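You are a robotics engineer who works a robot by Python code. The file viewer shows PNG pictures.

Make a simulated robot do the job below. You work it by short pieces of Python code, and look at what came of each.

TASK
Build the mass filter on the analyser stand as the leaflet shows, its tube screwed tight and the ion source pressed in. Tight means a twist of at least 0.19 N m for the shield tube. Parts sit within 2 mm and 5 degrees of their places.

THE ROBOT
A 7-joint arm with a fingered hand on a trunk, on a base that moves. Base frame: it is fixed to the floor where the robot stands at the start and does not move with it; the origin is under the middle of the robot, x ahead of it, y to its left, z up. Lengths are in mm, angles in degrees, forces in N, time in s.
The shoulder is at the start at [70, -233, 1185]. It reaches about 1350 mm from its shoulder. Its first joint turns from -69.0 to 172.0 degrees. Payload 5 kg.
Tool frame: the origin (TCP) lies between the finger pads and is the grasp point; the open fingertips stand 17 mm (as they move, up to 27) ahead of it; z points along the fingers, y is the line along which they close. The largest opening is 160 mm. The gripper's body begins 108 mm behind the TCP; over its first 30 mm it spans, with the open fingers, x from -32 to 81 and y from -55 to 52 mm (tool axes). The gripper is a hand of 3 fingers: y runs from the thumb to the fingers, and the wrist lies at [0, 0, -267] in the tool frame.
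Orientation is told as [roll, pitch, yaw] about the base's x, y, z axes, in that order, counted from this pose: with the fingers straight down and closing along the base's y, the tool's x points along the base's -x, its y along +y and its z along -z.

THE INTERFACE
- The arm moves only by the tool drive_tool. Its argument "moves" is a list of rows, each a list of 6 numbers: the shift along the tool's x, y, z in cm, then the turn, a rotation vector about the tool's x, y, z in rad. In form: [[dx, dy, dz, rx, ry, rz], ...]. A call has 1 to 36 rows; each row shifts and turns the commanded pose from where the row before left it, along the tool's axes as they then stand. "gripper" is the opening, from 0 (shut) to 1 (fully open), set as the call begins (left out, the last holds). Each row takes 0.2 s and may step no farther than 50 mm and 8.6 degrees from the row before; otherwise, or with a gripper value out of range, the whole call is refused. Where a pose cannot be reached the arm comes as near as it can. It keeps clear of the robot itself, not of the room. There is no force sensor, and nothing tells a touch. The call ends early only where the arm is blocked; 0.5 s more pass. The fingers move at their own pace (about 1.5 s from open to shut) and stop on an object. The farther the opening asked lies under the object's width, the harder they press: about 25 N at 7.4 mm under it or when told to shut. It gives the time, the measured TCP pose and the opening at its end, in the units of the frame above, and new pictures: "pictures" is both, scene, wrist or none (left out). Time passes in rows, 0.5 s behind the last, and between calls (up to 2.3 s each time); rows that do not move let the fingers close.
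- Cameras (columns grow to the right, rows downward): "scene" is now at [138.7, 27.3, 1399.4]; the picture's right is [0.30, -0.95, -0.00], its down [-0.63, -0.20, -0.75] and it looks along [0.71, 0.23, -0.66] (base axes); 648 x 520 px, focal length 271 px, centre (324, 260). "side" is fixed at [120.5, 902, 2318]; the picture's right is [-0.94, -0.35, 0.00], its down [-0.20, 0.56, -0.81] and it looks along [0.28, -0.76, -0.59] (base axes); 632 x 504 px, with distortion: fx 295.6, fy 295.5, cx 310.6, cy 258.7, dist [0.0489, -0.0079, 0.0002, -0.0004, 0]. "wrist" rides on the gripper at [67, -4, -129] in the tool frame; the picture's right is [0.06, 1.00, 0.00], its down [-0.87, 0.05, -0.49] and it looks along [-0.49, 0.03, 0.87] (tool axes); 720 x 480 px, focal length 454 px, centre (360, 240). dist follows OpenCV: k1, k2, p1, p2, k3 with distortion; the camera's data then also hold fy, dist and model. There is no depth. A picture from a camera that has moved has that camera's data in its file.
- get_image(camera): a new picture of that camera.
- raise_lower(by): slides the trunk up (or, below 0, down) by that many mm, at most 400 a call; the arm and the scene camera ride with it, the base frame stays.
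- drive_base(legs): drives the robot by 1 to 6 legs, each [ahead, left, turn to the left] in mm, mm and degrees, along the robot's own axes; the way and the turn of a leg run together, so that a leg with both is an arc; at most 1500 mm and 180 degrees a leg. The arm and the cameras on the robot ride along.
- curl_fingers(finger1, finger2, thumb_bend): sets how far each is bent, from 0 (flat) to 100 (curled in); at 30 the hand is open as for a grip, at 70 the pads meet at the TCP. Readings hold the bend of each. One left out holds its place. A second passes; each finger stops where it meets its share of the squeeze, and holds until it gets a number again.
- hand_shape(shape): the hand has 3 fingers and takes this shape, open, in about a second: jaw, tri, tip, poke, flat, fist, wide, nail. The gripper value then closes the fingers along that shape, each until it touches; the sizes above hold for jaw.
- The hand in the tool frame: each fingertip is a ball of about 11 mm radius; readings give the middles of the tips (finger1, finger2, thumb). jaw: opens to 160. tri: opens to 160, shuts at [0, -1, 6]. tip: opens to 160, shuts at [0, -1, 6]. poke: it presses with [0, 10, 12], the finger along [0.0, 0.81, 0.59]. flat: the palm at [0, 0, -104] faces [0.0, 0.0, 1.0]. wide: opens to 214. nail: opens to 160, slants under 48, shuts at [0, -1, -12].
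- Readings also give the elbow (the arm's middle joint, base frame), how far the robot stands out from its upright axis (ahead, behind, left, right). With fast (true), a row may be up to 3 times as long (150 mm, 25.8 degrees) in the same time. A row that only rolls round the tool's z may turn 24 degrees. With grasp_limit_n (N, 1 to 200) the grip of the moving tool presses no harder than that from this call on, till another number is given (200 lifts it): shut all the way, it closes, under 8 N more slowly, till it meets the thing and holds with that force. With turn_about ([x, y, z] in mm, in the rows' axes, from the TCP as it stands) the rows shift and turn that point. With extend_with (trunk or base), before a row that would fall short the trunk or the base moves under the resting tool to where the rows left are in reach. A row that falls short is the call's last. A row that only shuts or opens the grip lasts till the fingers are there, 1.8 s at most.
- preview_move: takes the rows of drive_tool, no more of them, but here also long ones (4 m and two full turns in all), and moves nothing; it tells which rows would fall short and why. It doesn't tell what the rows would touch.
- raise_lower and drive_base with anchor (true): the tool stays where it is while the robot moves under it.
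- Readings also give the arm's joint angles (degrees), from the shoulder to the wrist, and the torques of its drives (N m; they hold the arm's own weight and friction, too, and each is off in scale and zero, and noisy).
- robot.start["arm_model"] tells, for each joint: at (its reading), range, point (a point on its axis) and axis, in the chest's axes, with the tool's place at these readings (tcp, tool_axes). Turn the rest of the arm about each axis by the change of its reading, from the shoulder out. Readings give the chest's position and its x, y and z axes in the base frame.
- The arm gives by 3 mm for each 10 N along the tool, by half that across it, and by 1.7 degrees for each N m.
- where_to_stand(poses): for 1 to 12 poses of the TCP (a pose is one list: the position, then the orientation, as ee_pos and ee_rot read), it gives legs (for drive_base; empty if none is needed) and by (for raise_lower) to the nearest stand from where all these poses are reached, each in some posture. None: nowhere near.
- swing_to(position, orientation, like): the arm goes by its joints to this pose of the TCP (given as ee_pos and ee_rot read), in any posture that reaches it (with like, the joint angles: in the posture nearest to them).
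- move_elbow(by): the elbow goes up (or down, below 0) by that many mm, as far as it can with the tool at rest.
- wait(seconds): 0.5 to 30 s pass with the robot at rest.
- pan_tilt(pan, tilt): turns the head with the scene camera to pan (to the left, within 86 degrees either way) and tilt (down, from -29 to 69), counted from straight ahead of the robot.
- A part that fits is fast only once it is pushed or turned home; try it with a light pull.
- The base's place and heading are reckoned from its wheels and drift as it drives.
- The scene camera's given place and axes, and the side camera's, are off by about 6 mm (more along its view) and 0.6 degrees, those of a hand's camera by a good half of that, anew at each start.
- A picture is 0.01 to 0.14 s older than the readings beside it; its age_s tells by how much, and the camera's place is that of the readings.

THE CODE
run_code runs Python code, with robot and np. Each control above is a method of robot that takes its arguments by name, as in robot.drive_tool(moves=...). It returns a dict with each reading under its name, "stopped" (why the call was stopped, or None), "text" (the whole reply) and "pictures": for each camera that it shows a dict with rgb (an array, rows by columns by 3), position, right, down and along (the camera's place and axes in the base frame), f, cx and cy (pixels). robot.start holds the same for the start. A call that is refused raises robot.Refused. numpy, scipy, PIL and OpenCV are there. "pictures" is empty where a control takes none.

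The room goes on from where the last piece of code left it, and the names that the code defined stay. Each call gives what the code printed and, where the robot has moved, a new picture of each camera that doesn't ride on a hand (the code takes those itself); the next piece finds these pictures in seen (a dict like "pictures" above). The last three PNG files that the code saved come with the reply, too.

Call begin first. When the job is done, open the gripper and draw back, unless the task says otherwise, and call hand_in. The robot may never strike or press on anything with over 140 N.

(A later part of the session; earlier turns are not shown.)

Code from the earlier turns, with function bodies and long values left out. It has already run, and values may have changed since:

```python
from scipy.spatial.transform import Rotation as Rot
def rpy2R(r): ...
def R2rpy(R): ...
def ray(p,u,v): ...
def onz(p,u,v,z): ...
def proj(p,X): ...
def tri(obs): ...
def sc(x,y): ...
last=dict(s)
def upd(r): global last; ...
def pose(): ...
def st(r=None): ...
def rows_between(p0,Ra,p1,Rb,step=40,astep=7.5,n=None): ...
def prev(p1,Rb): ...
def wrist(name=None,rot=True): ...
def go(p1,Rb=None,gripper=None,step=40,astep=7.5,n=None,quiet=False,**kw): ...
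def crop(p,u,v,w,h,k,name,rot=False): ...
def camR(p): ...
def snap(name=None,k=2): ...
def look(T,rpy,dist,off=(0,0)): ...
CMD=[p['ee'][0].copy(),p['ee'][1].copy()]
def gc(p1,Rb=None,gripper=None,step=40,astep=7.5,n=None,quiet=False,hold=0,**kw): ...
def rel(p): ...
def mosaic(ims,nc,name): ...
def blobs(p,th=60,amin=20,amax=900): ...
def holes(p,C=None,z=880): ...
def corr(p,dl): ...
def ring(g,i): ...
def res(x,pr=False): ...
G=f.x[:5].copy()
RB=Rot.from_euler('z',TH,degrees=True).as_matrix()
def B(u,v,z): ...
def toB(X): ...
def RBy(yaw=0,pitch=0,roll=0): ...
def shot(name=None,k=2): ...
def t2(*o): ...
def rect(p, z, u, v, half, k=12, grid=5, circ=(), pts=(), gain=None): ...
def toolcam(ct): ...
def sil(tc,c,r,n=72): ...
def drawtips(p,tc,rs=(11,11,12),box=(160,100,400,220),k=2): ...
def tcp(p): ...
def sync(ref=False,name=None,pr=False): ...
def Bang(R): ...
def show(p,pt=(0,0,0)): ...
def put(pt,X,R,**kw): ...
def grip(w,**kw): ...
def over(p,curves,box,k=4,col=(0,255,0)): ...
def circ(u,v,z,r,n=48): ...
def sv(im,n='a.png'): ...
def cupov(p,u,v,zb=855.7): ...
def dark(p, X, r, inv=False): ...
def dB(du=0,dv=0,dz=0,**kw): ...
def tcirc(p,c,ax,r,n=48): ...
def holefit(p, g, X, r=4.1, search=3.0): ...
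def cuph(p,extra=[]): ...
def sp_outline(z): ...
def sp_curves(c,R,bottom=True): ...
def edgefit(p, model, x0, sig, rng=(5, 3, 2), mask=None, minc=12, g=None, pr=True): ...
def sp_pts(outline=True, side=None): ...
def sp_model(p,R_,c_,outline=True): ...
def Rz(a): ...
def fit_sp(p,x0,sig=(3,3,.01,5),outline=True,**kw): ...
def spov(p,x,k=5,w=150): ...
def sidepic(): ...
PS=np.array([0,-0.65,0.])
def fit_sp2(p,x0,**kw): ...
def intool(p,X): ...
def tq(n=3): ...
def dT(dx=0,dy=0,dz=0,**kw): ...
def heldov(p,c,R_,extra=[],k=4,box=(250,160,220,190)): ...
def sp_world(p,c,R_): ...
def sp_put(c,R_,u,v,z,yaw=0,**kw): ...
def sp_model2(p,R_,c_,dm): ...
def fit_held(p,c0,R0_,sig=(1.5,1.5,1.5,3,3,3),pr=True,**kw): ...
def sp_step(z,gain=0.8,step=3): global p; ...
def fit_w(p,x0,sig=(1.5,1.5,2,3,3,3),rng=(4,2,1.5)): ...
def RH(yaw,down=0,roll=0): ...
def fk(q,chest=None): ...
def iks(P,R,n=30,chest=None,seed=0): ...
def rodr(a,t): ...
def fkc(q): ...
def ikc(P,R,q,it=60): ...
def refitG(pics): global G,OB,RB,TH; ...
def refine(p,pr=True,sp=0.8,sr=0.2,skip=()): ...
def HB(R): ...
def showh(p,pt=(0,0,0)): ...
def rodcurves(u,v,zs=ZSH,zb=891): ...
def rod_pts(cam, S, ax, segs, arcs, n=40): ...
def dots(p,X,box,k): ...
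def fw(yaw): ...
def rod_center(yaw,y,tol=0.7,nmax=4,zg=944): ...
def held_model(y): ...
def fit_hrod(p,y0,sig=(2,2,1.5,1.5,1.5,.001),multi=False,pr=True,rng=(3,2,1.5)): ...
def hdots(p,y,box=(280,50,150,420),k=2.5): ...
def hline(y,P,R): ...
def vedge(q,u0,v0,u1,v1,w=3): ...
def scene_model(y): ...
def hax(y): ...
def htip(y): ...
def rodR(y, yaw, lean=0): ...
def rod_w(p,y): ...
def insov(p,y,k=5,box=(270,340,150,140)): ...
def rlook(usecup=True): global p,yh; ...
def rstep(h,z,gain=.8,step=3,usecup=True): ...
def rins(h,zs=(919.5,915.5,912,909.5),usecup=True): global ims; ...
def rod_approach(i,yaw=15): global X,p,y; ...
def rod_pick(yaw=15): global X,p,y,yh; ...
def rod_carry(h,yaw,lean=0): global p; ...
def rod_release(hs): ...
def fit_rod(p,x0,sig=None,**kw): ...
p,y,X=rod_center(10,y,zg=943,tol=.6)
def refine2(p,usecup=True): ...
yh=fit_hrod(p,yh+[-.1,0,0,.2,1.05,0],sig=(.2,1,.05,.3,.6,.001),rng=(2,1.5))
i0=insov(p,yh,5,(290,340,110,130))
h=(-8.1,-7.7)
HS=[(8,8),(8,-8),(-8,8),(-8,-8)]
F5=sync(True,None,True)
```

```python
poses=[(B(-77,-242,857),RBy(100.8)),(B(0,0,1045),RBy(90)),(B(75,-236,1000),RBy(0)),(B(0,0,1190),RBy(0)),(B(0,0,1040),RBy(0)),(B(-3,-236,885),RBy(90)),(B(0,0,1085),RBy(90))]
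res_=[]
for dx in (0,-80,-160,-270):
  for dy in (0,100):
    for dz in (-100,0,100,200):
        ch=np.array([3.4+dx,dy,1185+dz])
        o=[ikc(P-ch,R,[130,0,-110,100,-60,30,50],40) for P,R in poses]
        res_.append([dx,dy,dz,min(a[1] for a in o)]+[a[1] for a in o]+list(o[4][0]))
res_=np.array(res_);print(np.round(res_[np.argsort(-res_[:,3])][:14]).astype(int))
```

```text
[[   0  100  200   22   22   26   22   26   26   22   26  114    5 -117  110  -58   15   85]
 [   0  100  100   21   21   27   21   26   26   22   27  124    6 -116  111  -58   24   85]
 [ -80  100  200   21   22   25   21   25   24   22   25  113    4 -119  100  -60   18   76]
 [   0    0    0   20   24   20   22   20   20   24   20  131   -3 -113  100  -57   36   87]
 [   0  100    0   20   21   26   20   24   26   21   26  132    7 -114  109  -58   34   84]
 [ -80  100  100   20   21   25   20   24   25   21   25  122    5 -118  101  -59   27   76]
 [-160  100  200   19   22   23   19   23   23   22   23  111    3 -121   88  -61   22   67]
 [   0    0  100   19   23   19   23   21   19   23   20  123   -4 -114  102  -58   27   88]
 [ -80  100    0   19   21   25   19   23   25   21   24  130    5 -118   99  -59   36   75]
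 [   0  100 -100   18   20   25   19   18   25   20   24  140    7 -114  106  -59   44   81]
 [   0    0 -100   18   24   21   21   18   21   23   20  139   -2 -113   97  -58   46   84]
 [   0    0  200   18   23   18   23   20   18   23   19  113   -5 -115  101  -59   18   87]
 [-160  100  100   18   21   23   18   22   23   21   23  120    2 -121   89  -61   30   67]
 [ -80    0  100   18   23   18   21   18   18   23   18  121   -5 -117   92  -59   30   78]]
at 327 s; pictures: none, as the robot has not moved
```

```python
gc(B(-150,-10,1150),RH(5,50),quiet=True)
gc(B(-350,-10,1050),RH(0,70))
upd(robot.raise_lower(by=400));st()
upd(robot.drive_base(legs=[[220,60,0]]));st();print(last['robot x, y, heading'],last['chest position'])
upd(robot.pan_tilt(pan=12,tilt=40))
sync();print(toB(CMD[0]))
gc(B(-120,-20,1220),RBy(140))
gc(B(-20,-20,1130),RBy(90))
```

```text
t 330.0 pos [286.4, 111.8, 1049.5] rot [0.5, 20.3, -161.0] w 26.4 stop None 
  q [156.8, 15.5, -100.3, 105.6, -72.0, 44.3, -102.2] tq [25.29, 1.84, 10.36, -13.83, 0.35, -0.71, 0.17] bend [68.0, 68.0, 53.0]
t 335.5 pos [285.3, 111.4, 1448.9] rot [0.4, 19.9, -160.9] w 26.4 stop None 
  q [157.2, 15.3, -100.8, 105.5, -71.4, 44.8, -102.1] tq [24.54, 2.64, 10.63, -15.03, 0.14, -0.43, 0.25] bend [68.0, 68.0, 53.0]
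t 337.8 pos [505.3, 173.4, 1449.0] rot [0.4, 19.8, -161.0] w 26.4 stop None 
  q [157.2, 15.3, -100.9, 105.4, -71.5, 44.9, -102.3] tq [27.38, 3.52, 11.32, -13.2, 0.24, -0.43, 0.33] bend [68.0, 68.0, 53.0]
[-48.4, 62.9, 0.5] [-43.2, 61.5, 1232.2]
[-124.5   -19.62 1447.94]
t 341.4 pos [505.7, 173.1, 1221.6] rot [0.1, 0.1, 158.7] w 26.4 stop None 
  q [139.8, 12.1, -104.2, 112.3, -67.1, 43.5, -55.6] tq [35.92, 2.75, 14.79, -10.42, 0.05, -0.05, 0.35] bend [68.0, 68.0, 53.0]
t 343.9 pos [603.1, 206.7, 1130.9] rot [0.0, 0.0, 109.0] w 26.4 stop None 
  q [128.1, 7.4, -106.4, 102.2, -70.8, 34.3, -13.5] tq [44.38, 5.33, 16.65, -8.74, 0.03, 0.23, 0.23] bend [68.0, 68.0, 53.0]
at 344 s; pictures: scene, side
```

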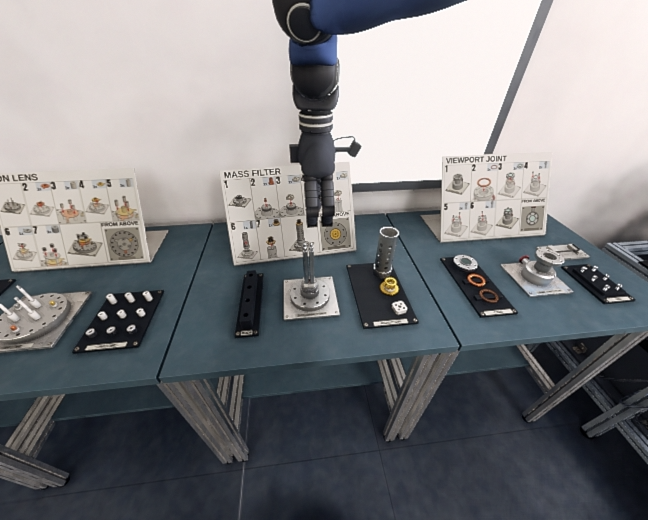

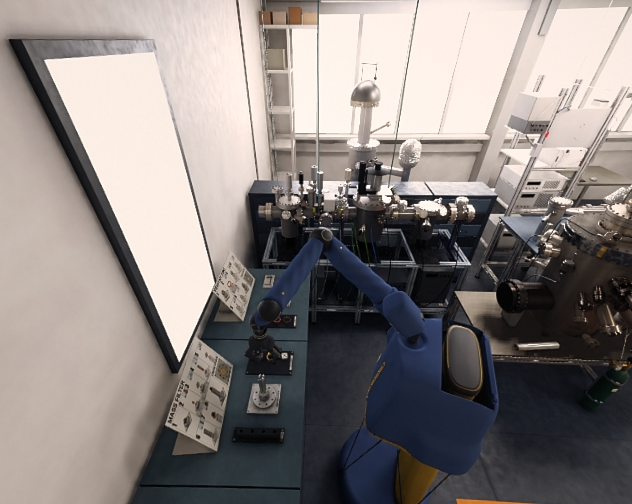

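```python
cal3=[]
grip(110)
for P,R in [(B(0,-5,1090),RBy(90,0)),(B(10,-10,1090),RBy(135,8)),(B(-10,-10,1090),RBy(45,-8)),(B(-10,0,1090),RBy(0,0))]:
    gc(P,R,quiet=True);cal3.append(sync())
ims=[over(c,[circ(*toB(ring(G,i)),4) for i in range(8)]+[circ(a,b,1041,3) for a,b in HS],(160,0,400,360),2) for c in cal3]
mosaic(ims,2,'a.png')
```

```text
grip 106.8 [43.0, 43.0, 44.0] [[14.4, 65.1, 7.9], [-14.4, 64.7, 6.7], [0.5, -66.6, 4.0]] None
at 354 s; pictures: scene, side, a.png
```

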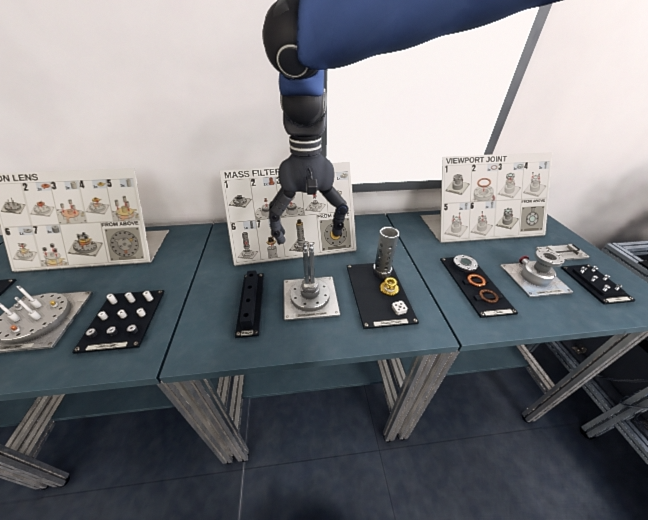

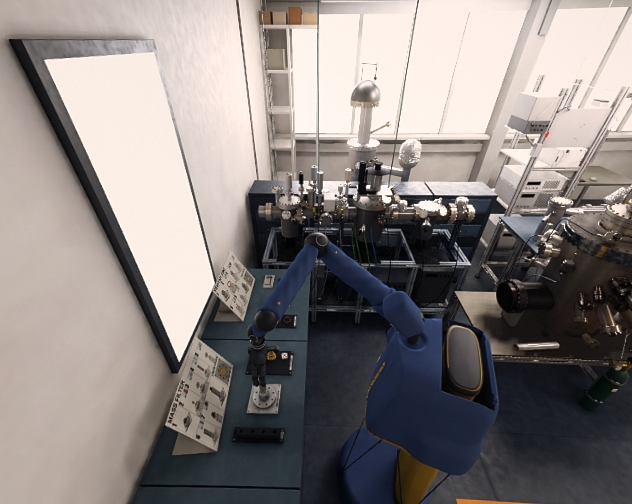

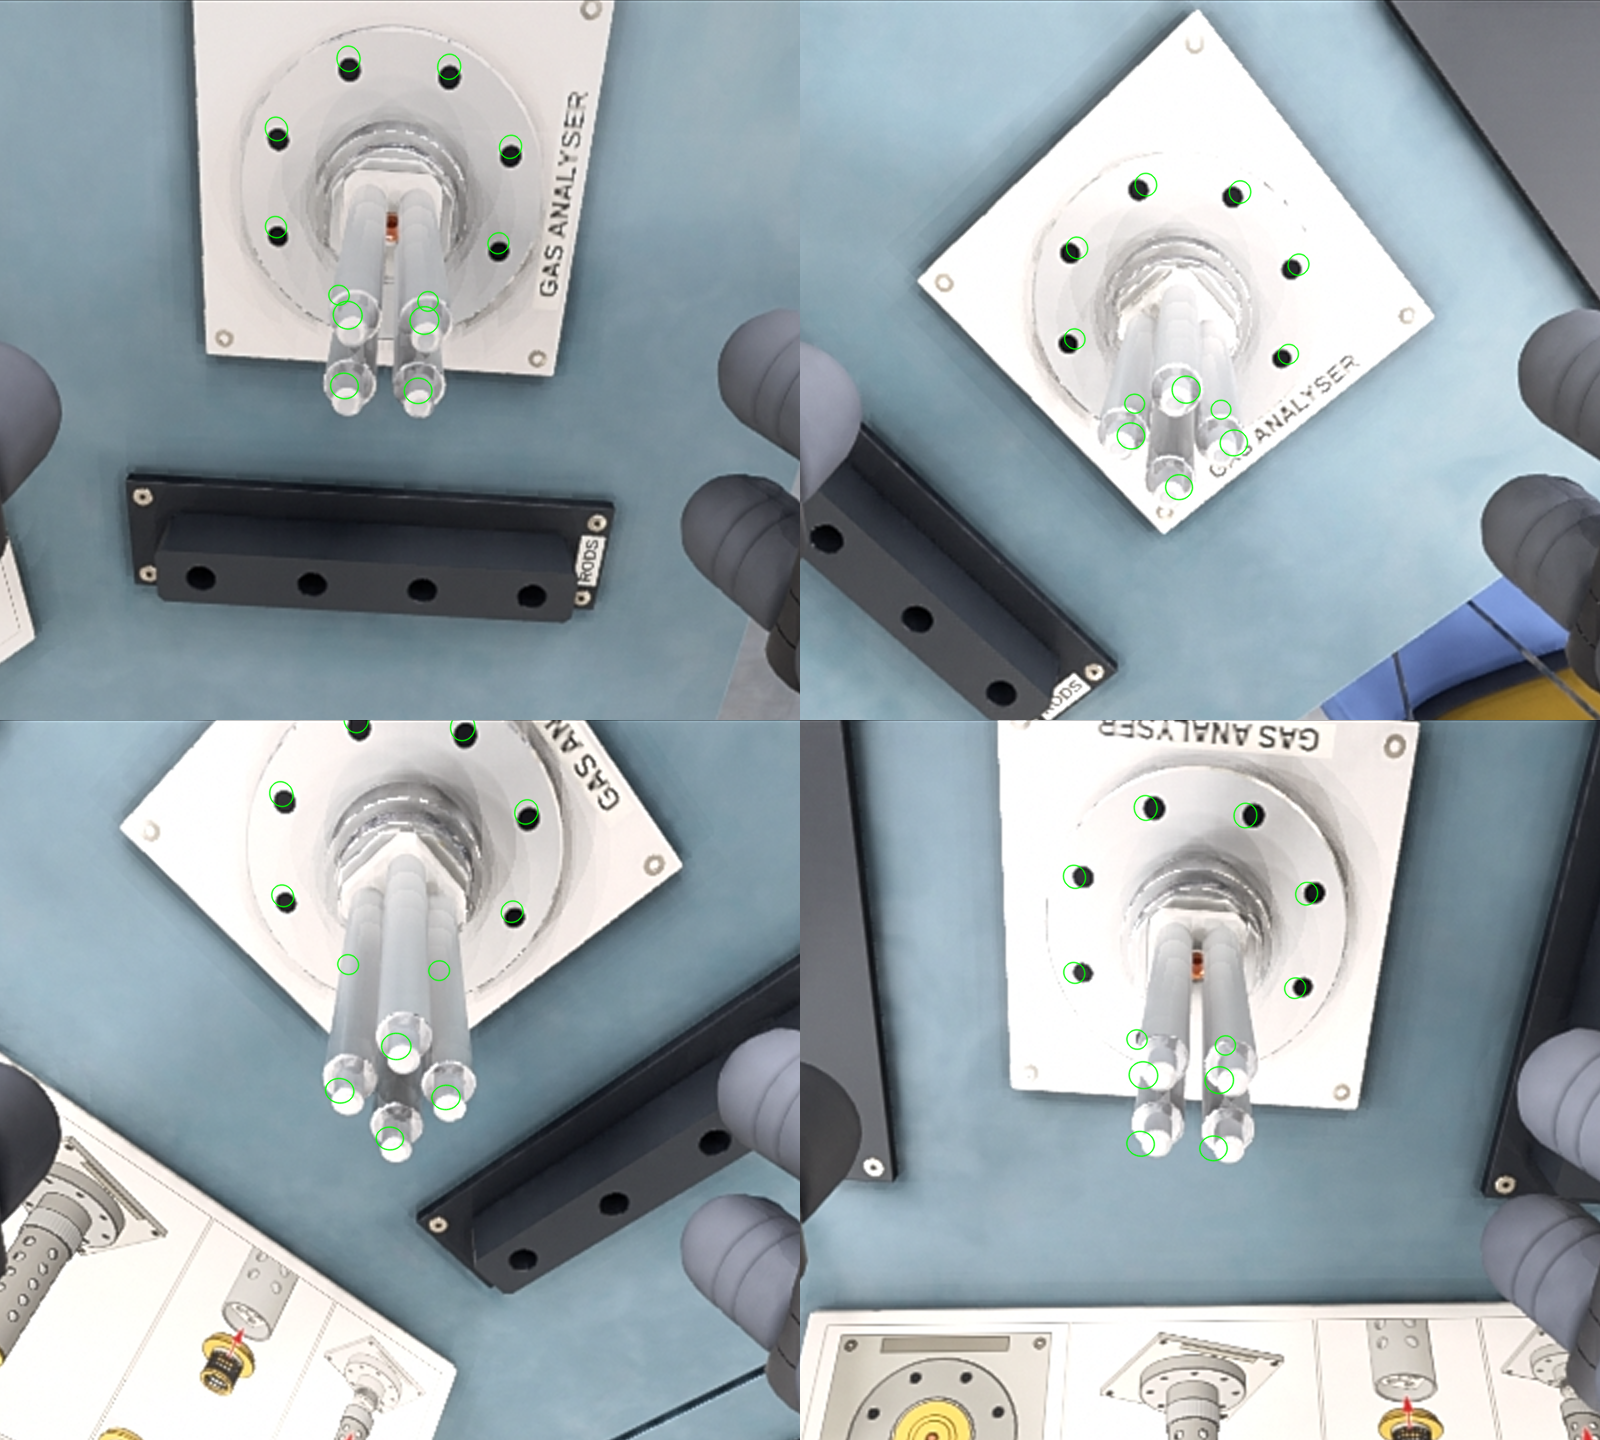

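```python
G[:3]+=RB@np.array([0,3.2,0]);OB=np.array([G[0],G[1],G[2]-875.])
refitG(cal3);refitG(cal3)
cal3r=[refine(c) for c in cal3]
i0=np.hstack([rect(c,1040.7,0,0,20,10,grid=0,circ=[(a,b,3.2) for a,b in HS]) for c in cal3r])
sv(i0,'b.png')
sync()
gc(B(-80,-150,1090),RBy(70),gripper=44/160,quiet=True)
RS=RBy(100.7,0,0.5)
gc(B(-77.2,-242.4,980),RS,quiet=True)
gc(B(-77.2,-242.4,895),RS,quiet=True)
D2=sync(name='w.png');show(D2)
SH=[(0,0,4.6),(8,8,3.55),(8,-8,3.55),(-8,8,3.55),(-8,-8,3.55)]
x=fit_sp2(D2,[-77.2,-242.4,867.0,10.7])
sv(spov(D2,x,5))
```

```text
G [615.79 234.36 875.84  45.95  -3.61] -> [615.8  234.31 875.79  -3.49] rms 0.6122765089570965 [6, 6, 4, 6]
G [615.8  234.31 875.79  45.95  -3.49] -> [615.8  234.31 875.79  -3.49] rms 0.6122970052768394 [6, 6, 4, 6]
  holes [0 1 4 5 6 7] r 3.82 corr [-0.25  0.01 -0.75  0.01 -0.07  0.03] res 0.07
  holes [0 1 2 5 6 7] r 3.8 corr [ 0.06 -0.08  0.34 -0.02  0.02  0.04] res 0.03
  holes [0 3 4 7] r 3.81 corr [ 0.32 -0.   -0.25  0.    0.1   0.08] res 0.04
  holes [2 3 4 5 6 7] r 3.78 corr [-0.07  0.27 -1.38 -0.07 -0.    0.05] res 0.06
  pt [ -76.66 -244.94  895.92] rpy [  0.37   0.15 100.79] w 42.5 tq [46.77, -4.37, 16.23, -4.6, 0.1, -0.06, 0.28]
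  fit [ -76.66 -240.11  867.     10.74] n 174 / 180 mad 0.25
at 359 s; pictures: scene, side, b.png, w.png, a.png
```

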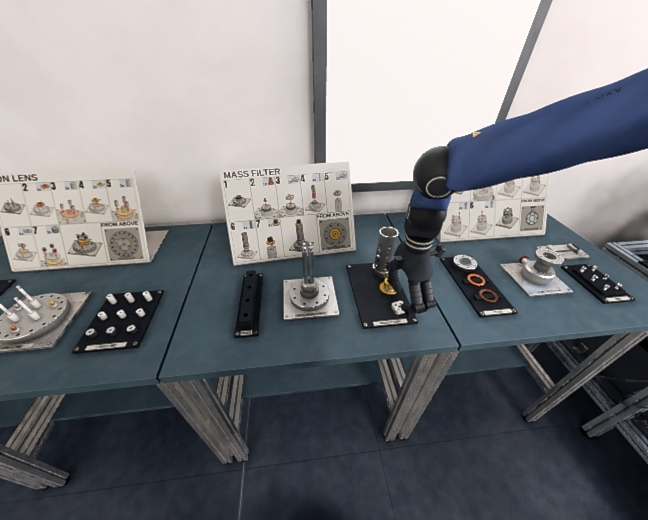

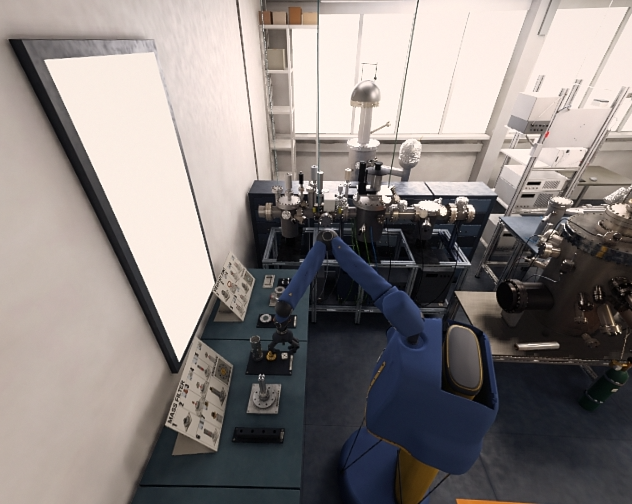

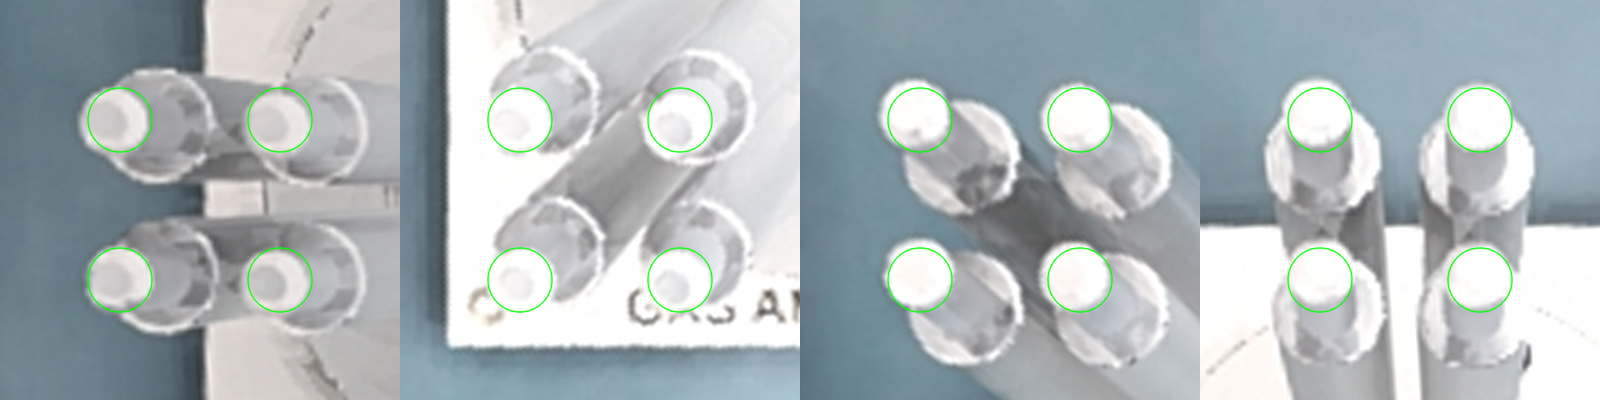

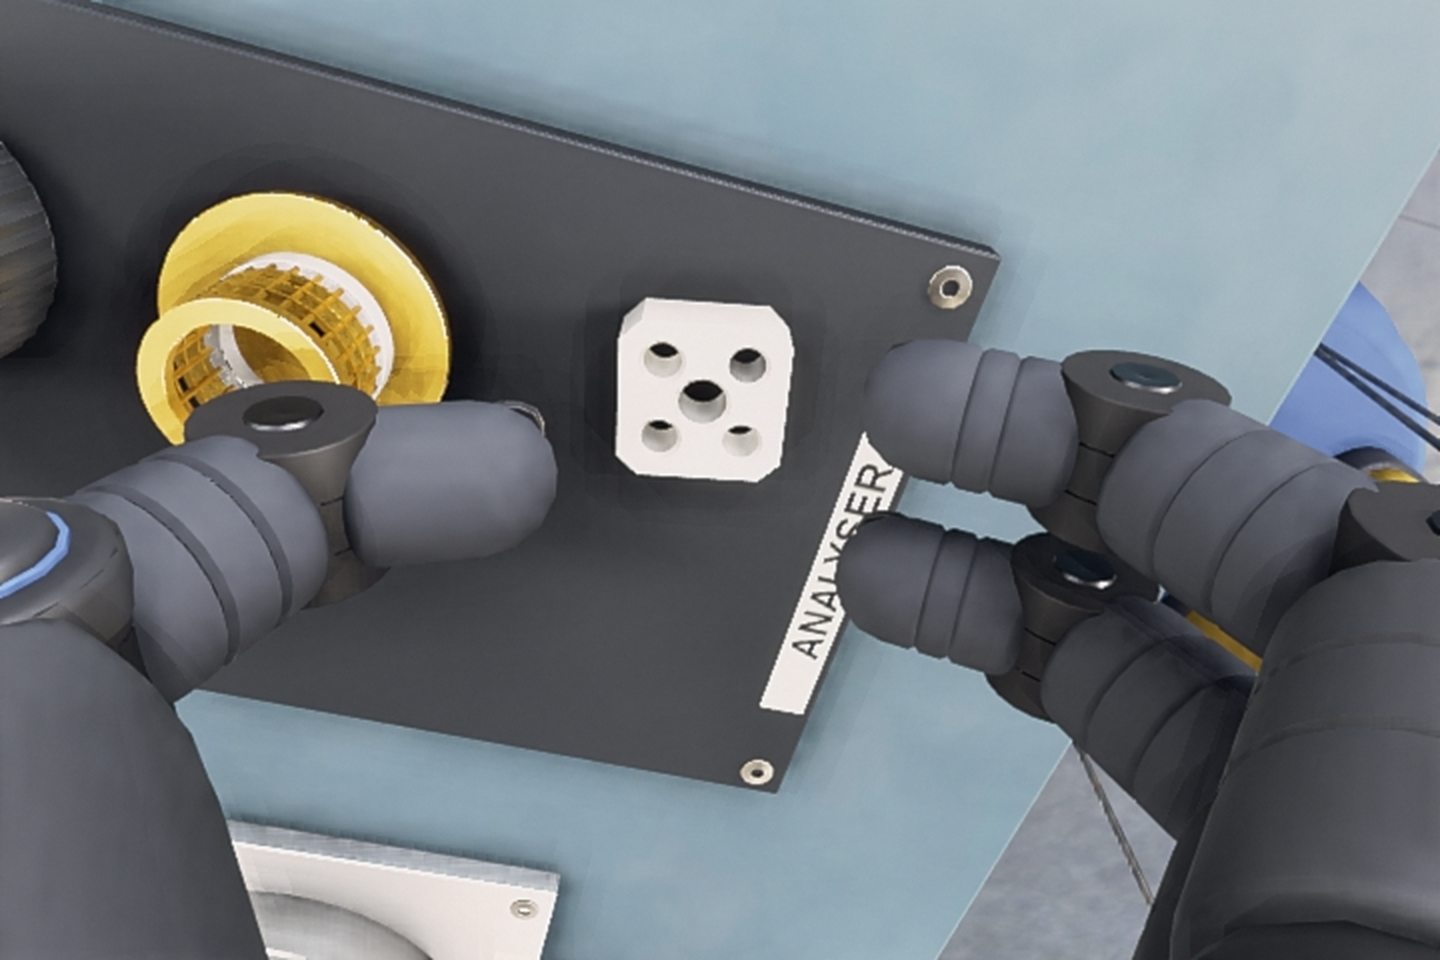

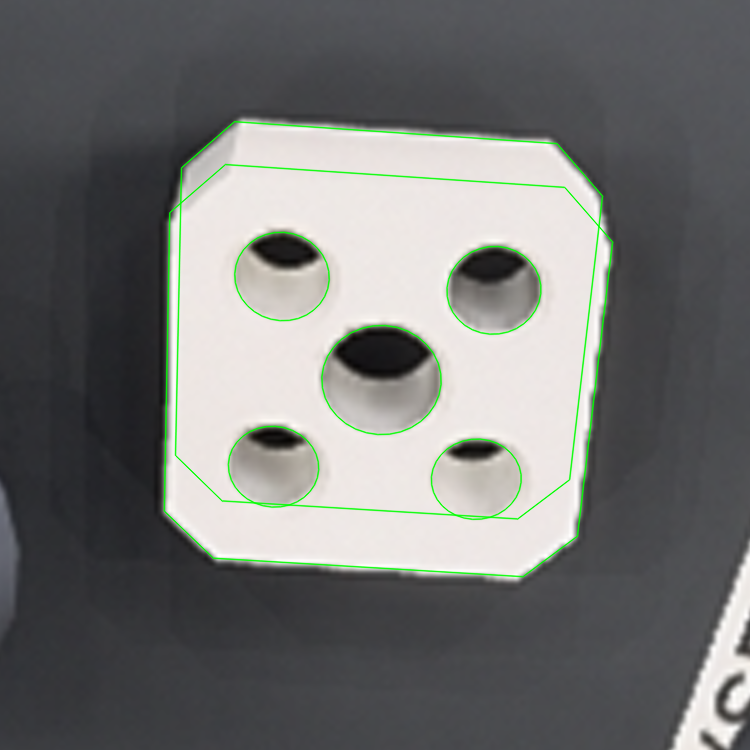

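```python
dB(-15,0,55)
RS=RBy(10.7,0,0.5)
gc(B(-92,-241,950),RS,quiet=True)
sync()
put(PS,B(-76.8,-241.3,885),RS,step=20)
D2=sync(name='w.png');show(D2)
x=fit_sp2(D2,[-77,-241.5,867.0,10.7])
sv(spov(D2,x,5))
```

```text
pt [ -76.81 -240.1   885.76] rpy [ 0.56  0.14 11.08] w 42.5 tq [46.9, -4.56, 18.23, -3.74, 0.17, 0.19, 0.2]
  fit [ -75.26 -241.48  867.     10.57] n 153 / 180 mad 0.30
at 364 s; pictures: scene, side, w.png, a.png
```

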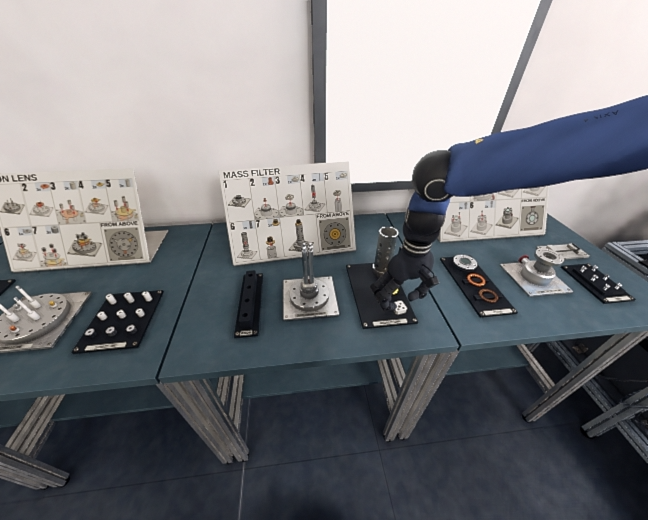

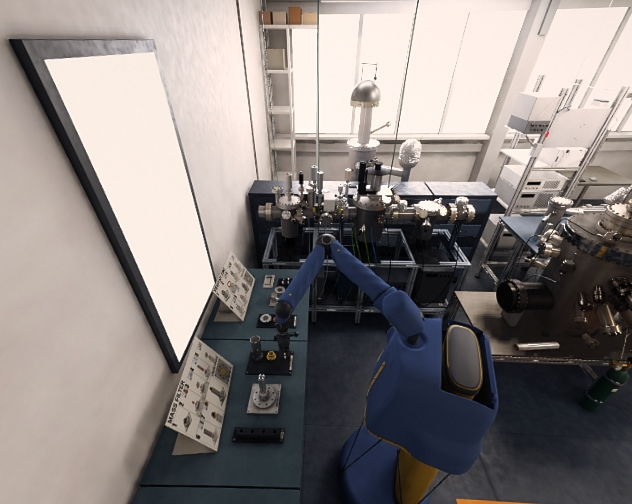

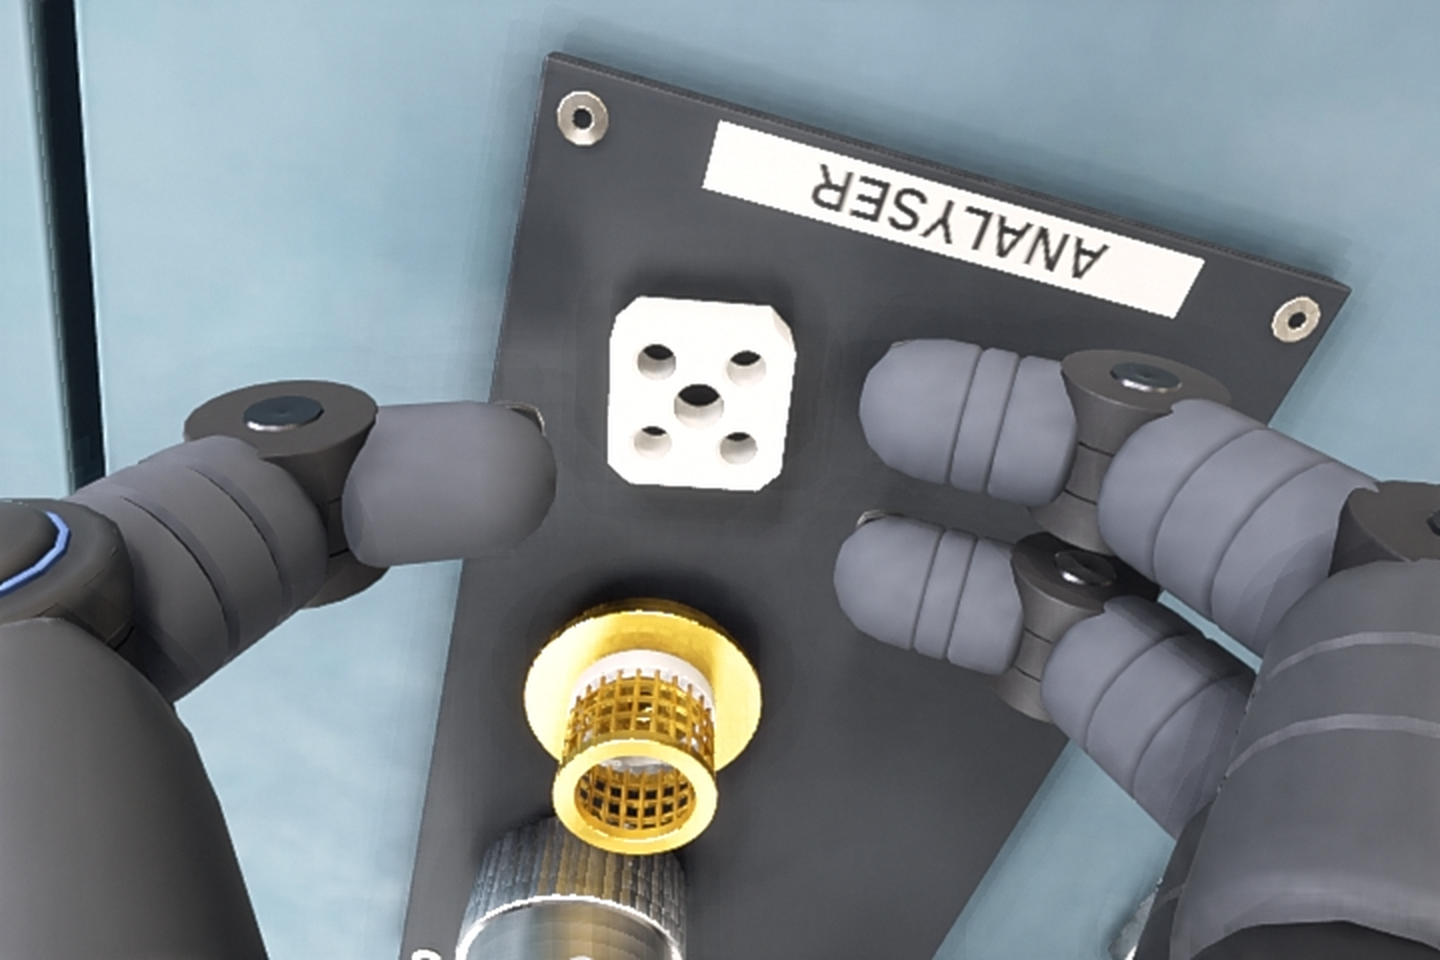

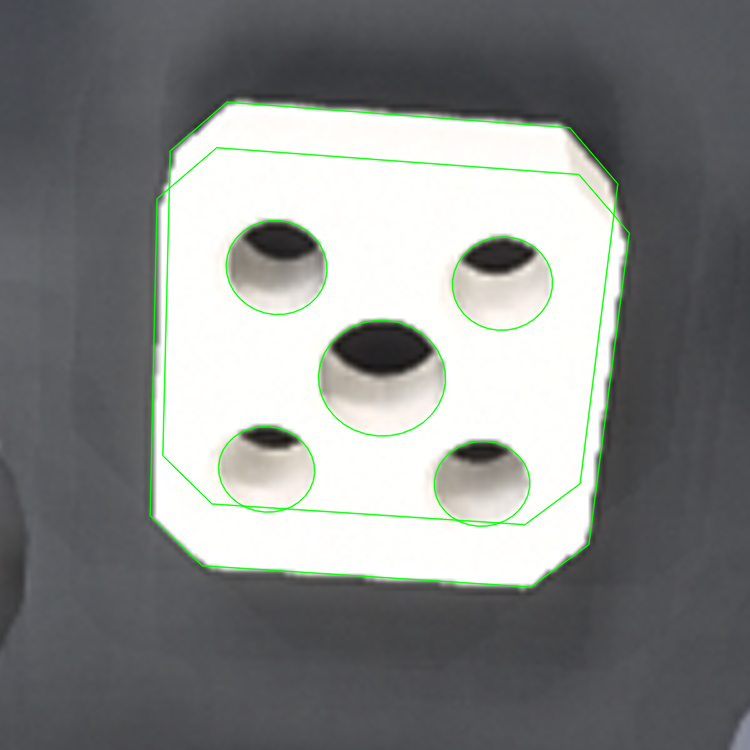

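```python
TG=np.array([-0.3,-0.8,-10.3])
def sp_intool(p,x):
    x=fit_sp2(p,x,pr=False);P,R=tcp(p)
    c,R_=fit_held(p,intool(p,B(*x[:3])),R.T@RB@Rz(x[3]),sig=(2,2,2,.01,.01,2),pr=False)
    return x,c,R_
gc(CMD[0],RBy(10.6,0,.5),quiet=True)
for i,dz in enumerate((8,2.5,0,0,0)):
    p=sync();x,c,R_=sp_intool(p,x);e=c-TG;print(c,last['joint torques'][:4])
    if i>2 and np.abs(e[:2]).max()<.8 and abs(e[2])<.6: break
    if i<4: dT(e[0]*.8,e[1]*.8,e[2]-dz,step=5)
sv(spov(p,x,4,220))
```

```text
[-1.19 -1.55 19.32] [47.22, -5.75, 17.67, -3.08]
[-0.13 -0.91 -1.74] [47.58, -4.71, 17.82, -3.08]
[-0.54 -1.74 -8.14] [48.89, -5.38, 16.98, -2.51]
[  0.53  -0.62 -10.17] [47.23, -5.11, 17.24, -2.79]
[ -0.84  -1.   -10.12] [46.89, -3.72, 17.28, -2.53]
at 368 s; pictures: scene, side, a.png
```

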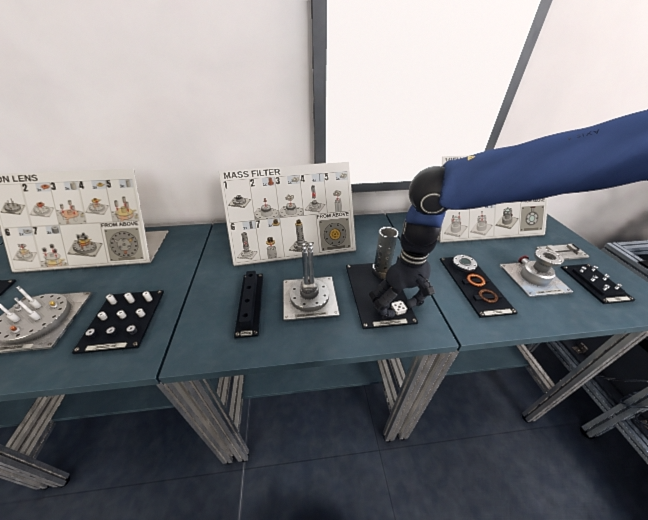

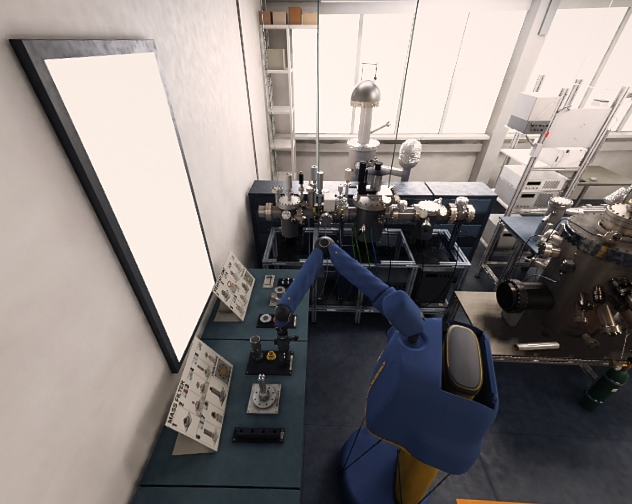

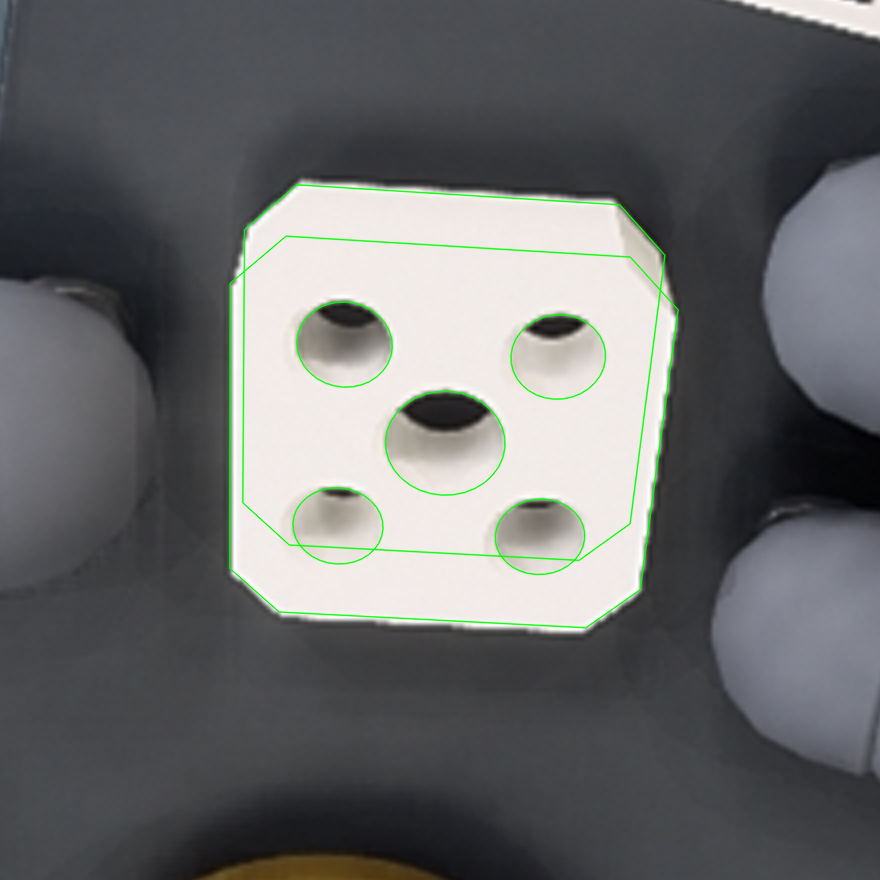

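```python
grip(0,grasp_limit_n=8)
upd(robot.wait(seconds=1.0));print(last['width'],last['fingertips'])
G1=shot();c0,R0h=fit_held(G1,c,R_)
dB(0,0,8,step=4);dB(0,0,30,step=8)
G2=shot();c1,R1=fit_held(G2,c,R_);print(last['width'])
if abs(c1[2]-c0[2])<2 and last['width']>22:
    R1=R1@R0h.T@R_   # orientation: the change since it lay flat
    STK=12.0
    sp_put(c1,R1,-90,-200,1000,5)
    sp_put(c1,R1,-50,-100,1090,0)
    sp_put(c1,R1,0,0,1085,0)
    p=sync(True,'w.png',True);fit_held(p,c1,R1);print(sp_world(p,c1,R1))
    PINS=[circ(a,b,1040.7,3.2) for a,b in HS]+[circ(a,b,1031,6) for a,b in HS]
    sv(heldov(p,c1,R1,PINS,box=(260,70,200,250)))
```

```text
grip 27.7 [69.0, 69.0, 53.0] [[13.9, 23.6, -12.9], [-15.2, 22.2, -11.3], [-0.7, -27.3, -13.6]] None
26.7 [[13.9, 23.6, -12.9], [-15.2, 22.2, -11.3], [-0.2, -25.9, -13.5]]
  fit [ -0.67  -1.7  -10.35   0.44  -0.4   -0.5 ] n 136 / 193 mad 0.23
  fit [ -0.73  -1.73 -10.21   0.34  -0.56  -0.41] n 146 / 193 mad 0.18
26.7
  holes [2 3 4 5 6 7] r 3.82 corr [ 0.66  0.25 -1.02 -0.03  0.15  0.08] res 0.05
  fit [-0.93 -1.82 -9.92  0.5   0.05 -0.6 ] n 157 / 193 mad 0.15
(array([  -1.68,    0.23, 1085.86]), array([ 0.01, -0.11, -0.38]))
at 377 s; pictures: scene, side, w.png, a.png
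```

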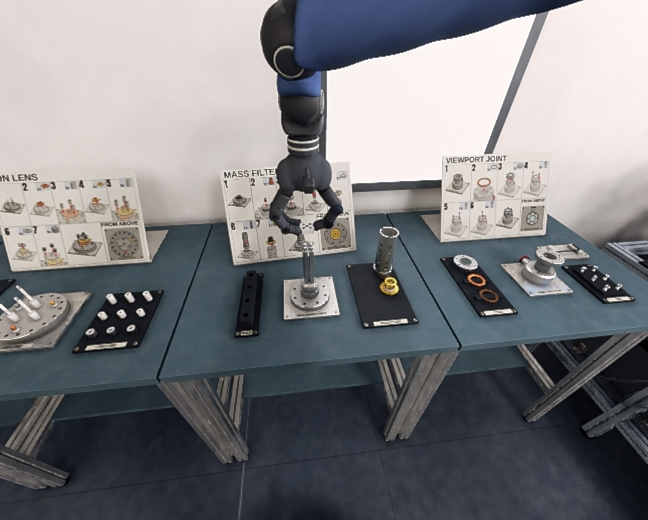

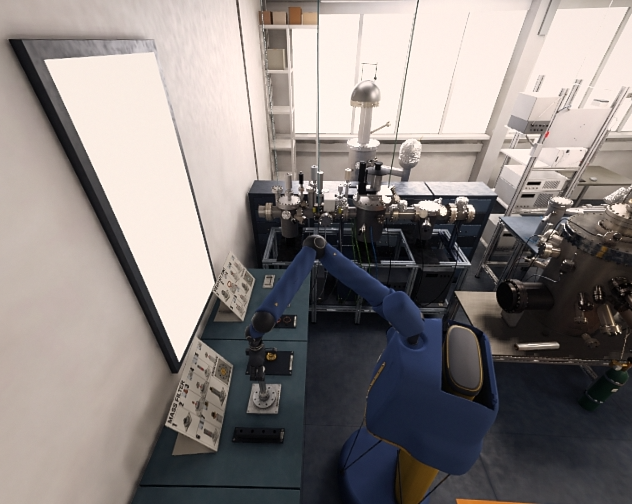

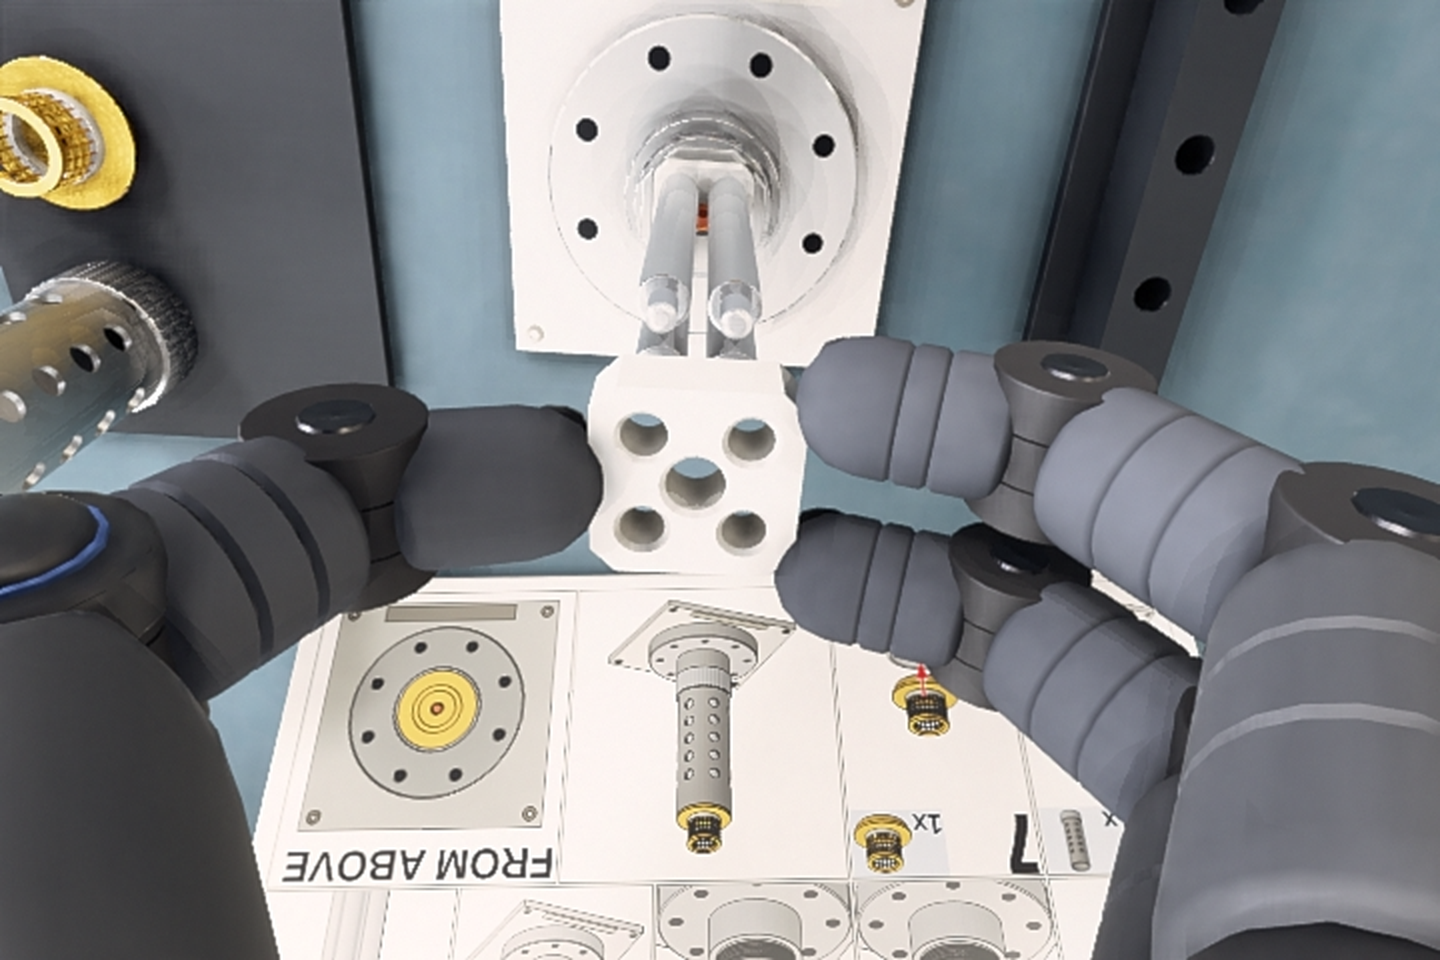

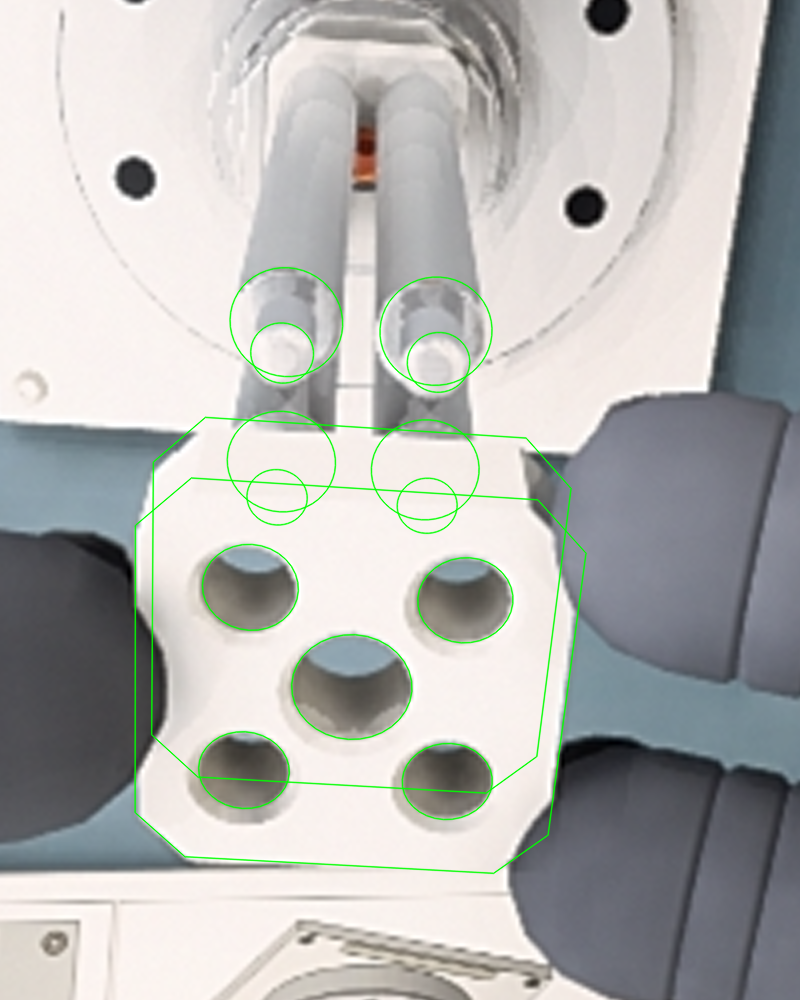

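```python
STK=11.0
c1=np.array([-0.8,-1.77,-10.1])
def sp_step(z,gain=0.8,step=3,t=(0.1,0.15)):
    global p
    e,a=sp_world(p,c1,R1)
    dB((t[0]-e[0])*gain,(t[1]-e[1])*gain,z-e[2],step=step)
    p=sync(True,None,False);c,R_=fit_held(p,c1,R1,pr=False)
    print(p['nh'],*sp_world(p,c1,R1),'in hand',c-c1,np.degrees(Rot.from_matrix(R_@R1.T).as_rotvec()),last['joint torques'][:4])
    return sp_world(p,c1,R1)[0]
sp_put(c1,R1,0,0,1060,0.1,step=8)
p=sync(True);print(*sp_world(p,c1,R1))
sp_step(1048);sp_step(1044,.6,2)
sv(heldov(p,c1,R1,PINS,box=(260,110,200,210)))
```

```text
[   1.45   -0.09 1058.84] [0.   0.01 0.09]
6 [   0.38    0.9  1047.56] [0.11 0.04 0.14] in hand [-0.1  -0.32  0.38] [-0.72 -1.67 -0.55] [46.79, 5.38, 18.46, -7.35]
6 [  -0.22    0.55 1043.85] [-0.03  0.04  0.13] in hand [-0.08 -0.33  0.35] [-0.69 -1.71 -0.54] [47.07, 4.72, 18.41, -8.12]
at 381 s; pictures: scene, side, a.png
```

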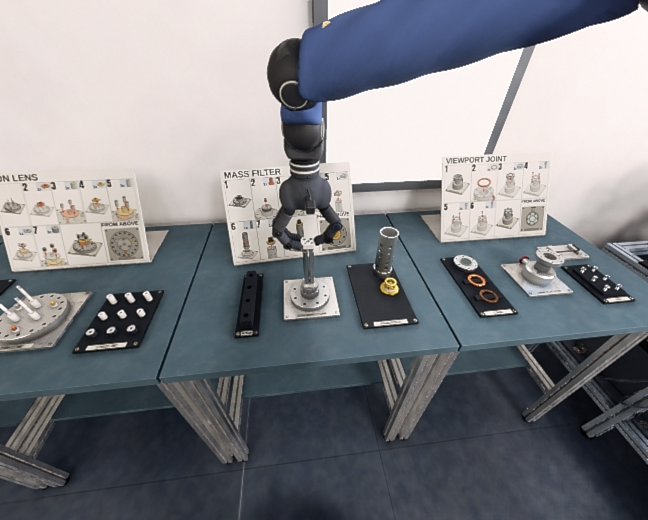

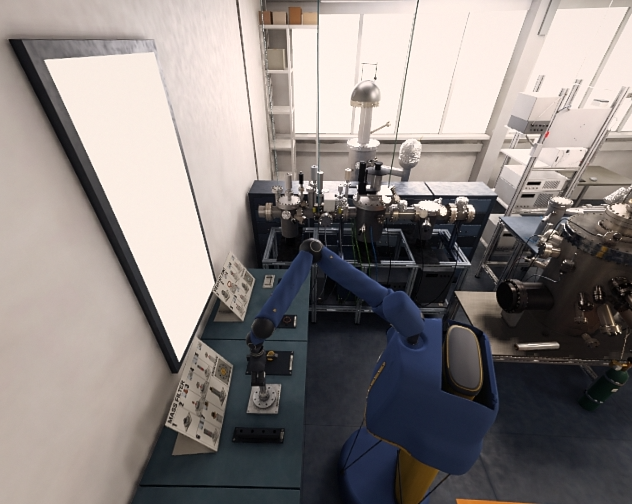

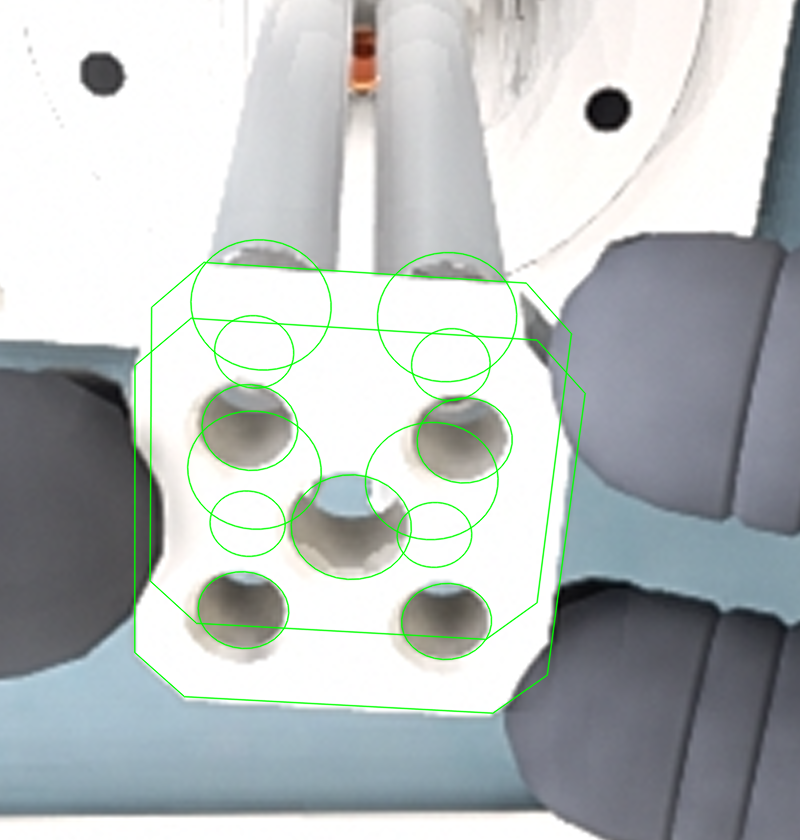

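```python
c1=c1+[-0.08,-0.3,0.2]
ims=[]
for z in (1040,1036,1032.5,1030):
    e=sp_step(z,.5,1.5);ims.append(over(p,[],(280,160,160,150),4))
    if e[2]>z+2:print('resist');break
mosaic(ims,2,'a.png')
```

```text
6 [  -0.13    0.09 1039.95] [-0.01  0.11  0.11] in hand [-0.03 -0.03  0.09] [-0.88 -1.7  -0.51] [47.03, 4.65, 17.75, -8.1]
6 [   0.3    -0.06 1036.06] [ 0.06 -0.13  0.14] in hand [ 0.01 -0.04  0.14] [-1.07 -2.01 -0.57] [46.76, 3.9, 18.24, -8.69]
6 [  -0.27    0.18 1032.17] [-0.01 -0.09  0.14] in hand [-0.02 -0.05  0.18] [-1.04 -2.05 -0.66] [47.03, 4.48, 16.97, -7.49]
6 [   0.43    0.55 1030.17] [-0.01  0.09  0.12] in hand [0.03 0.06 0.08] [ 0.03 -0.93 -0.69] [46.7, 4.39, 17.23, -6.78]
at 384 s; pictures: scene, side, a.png
```

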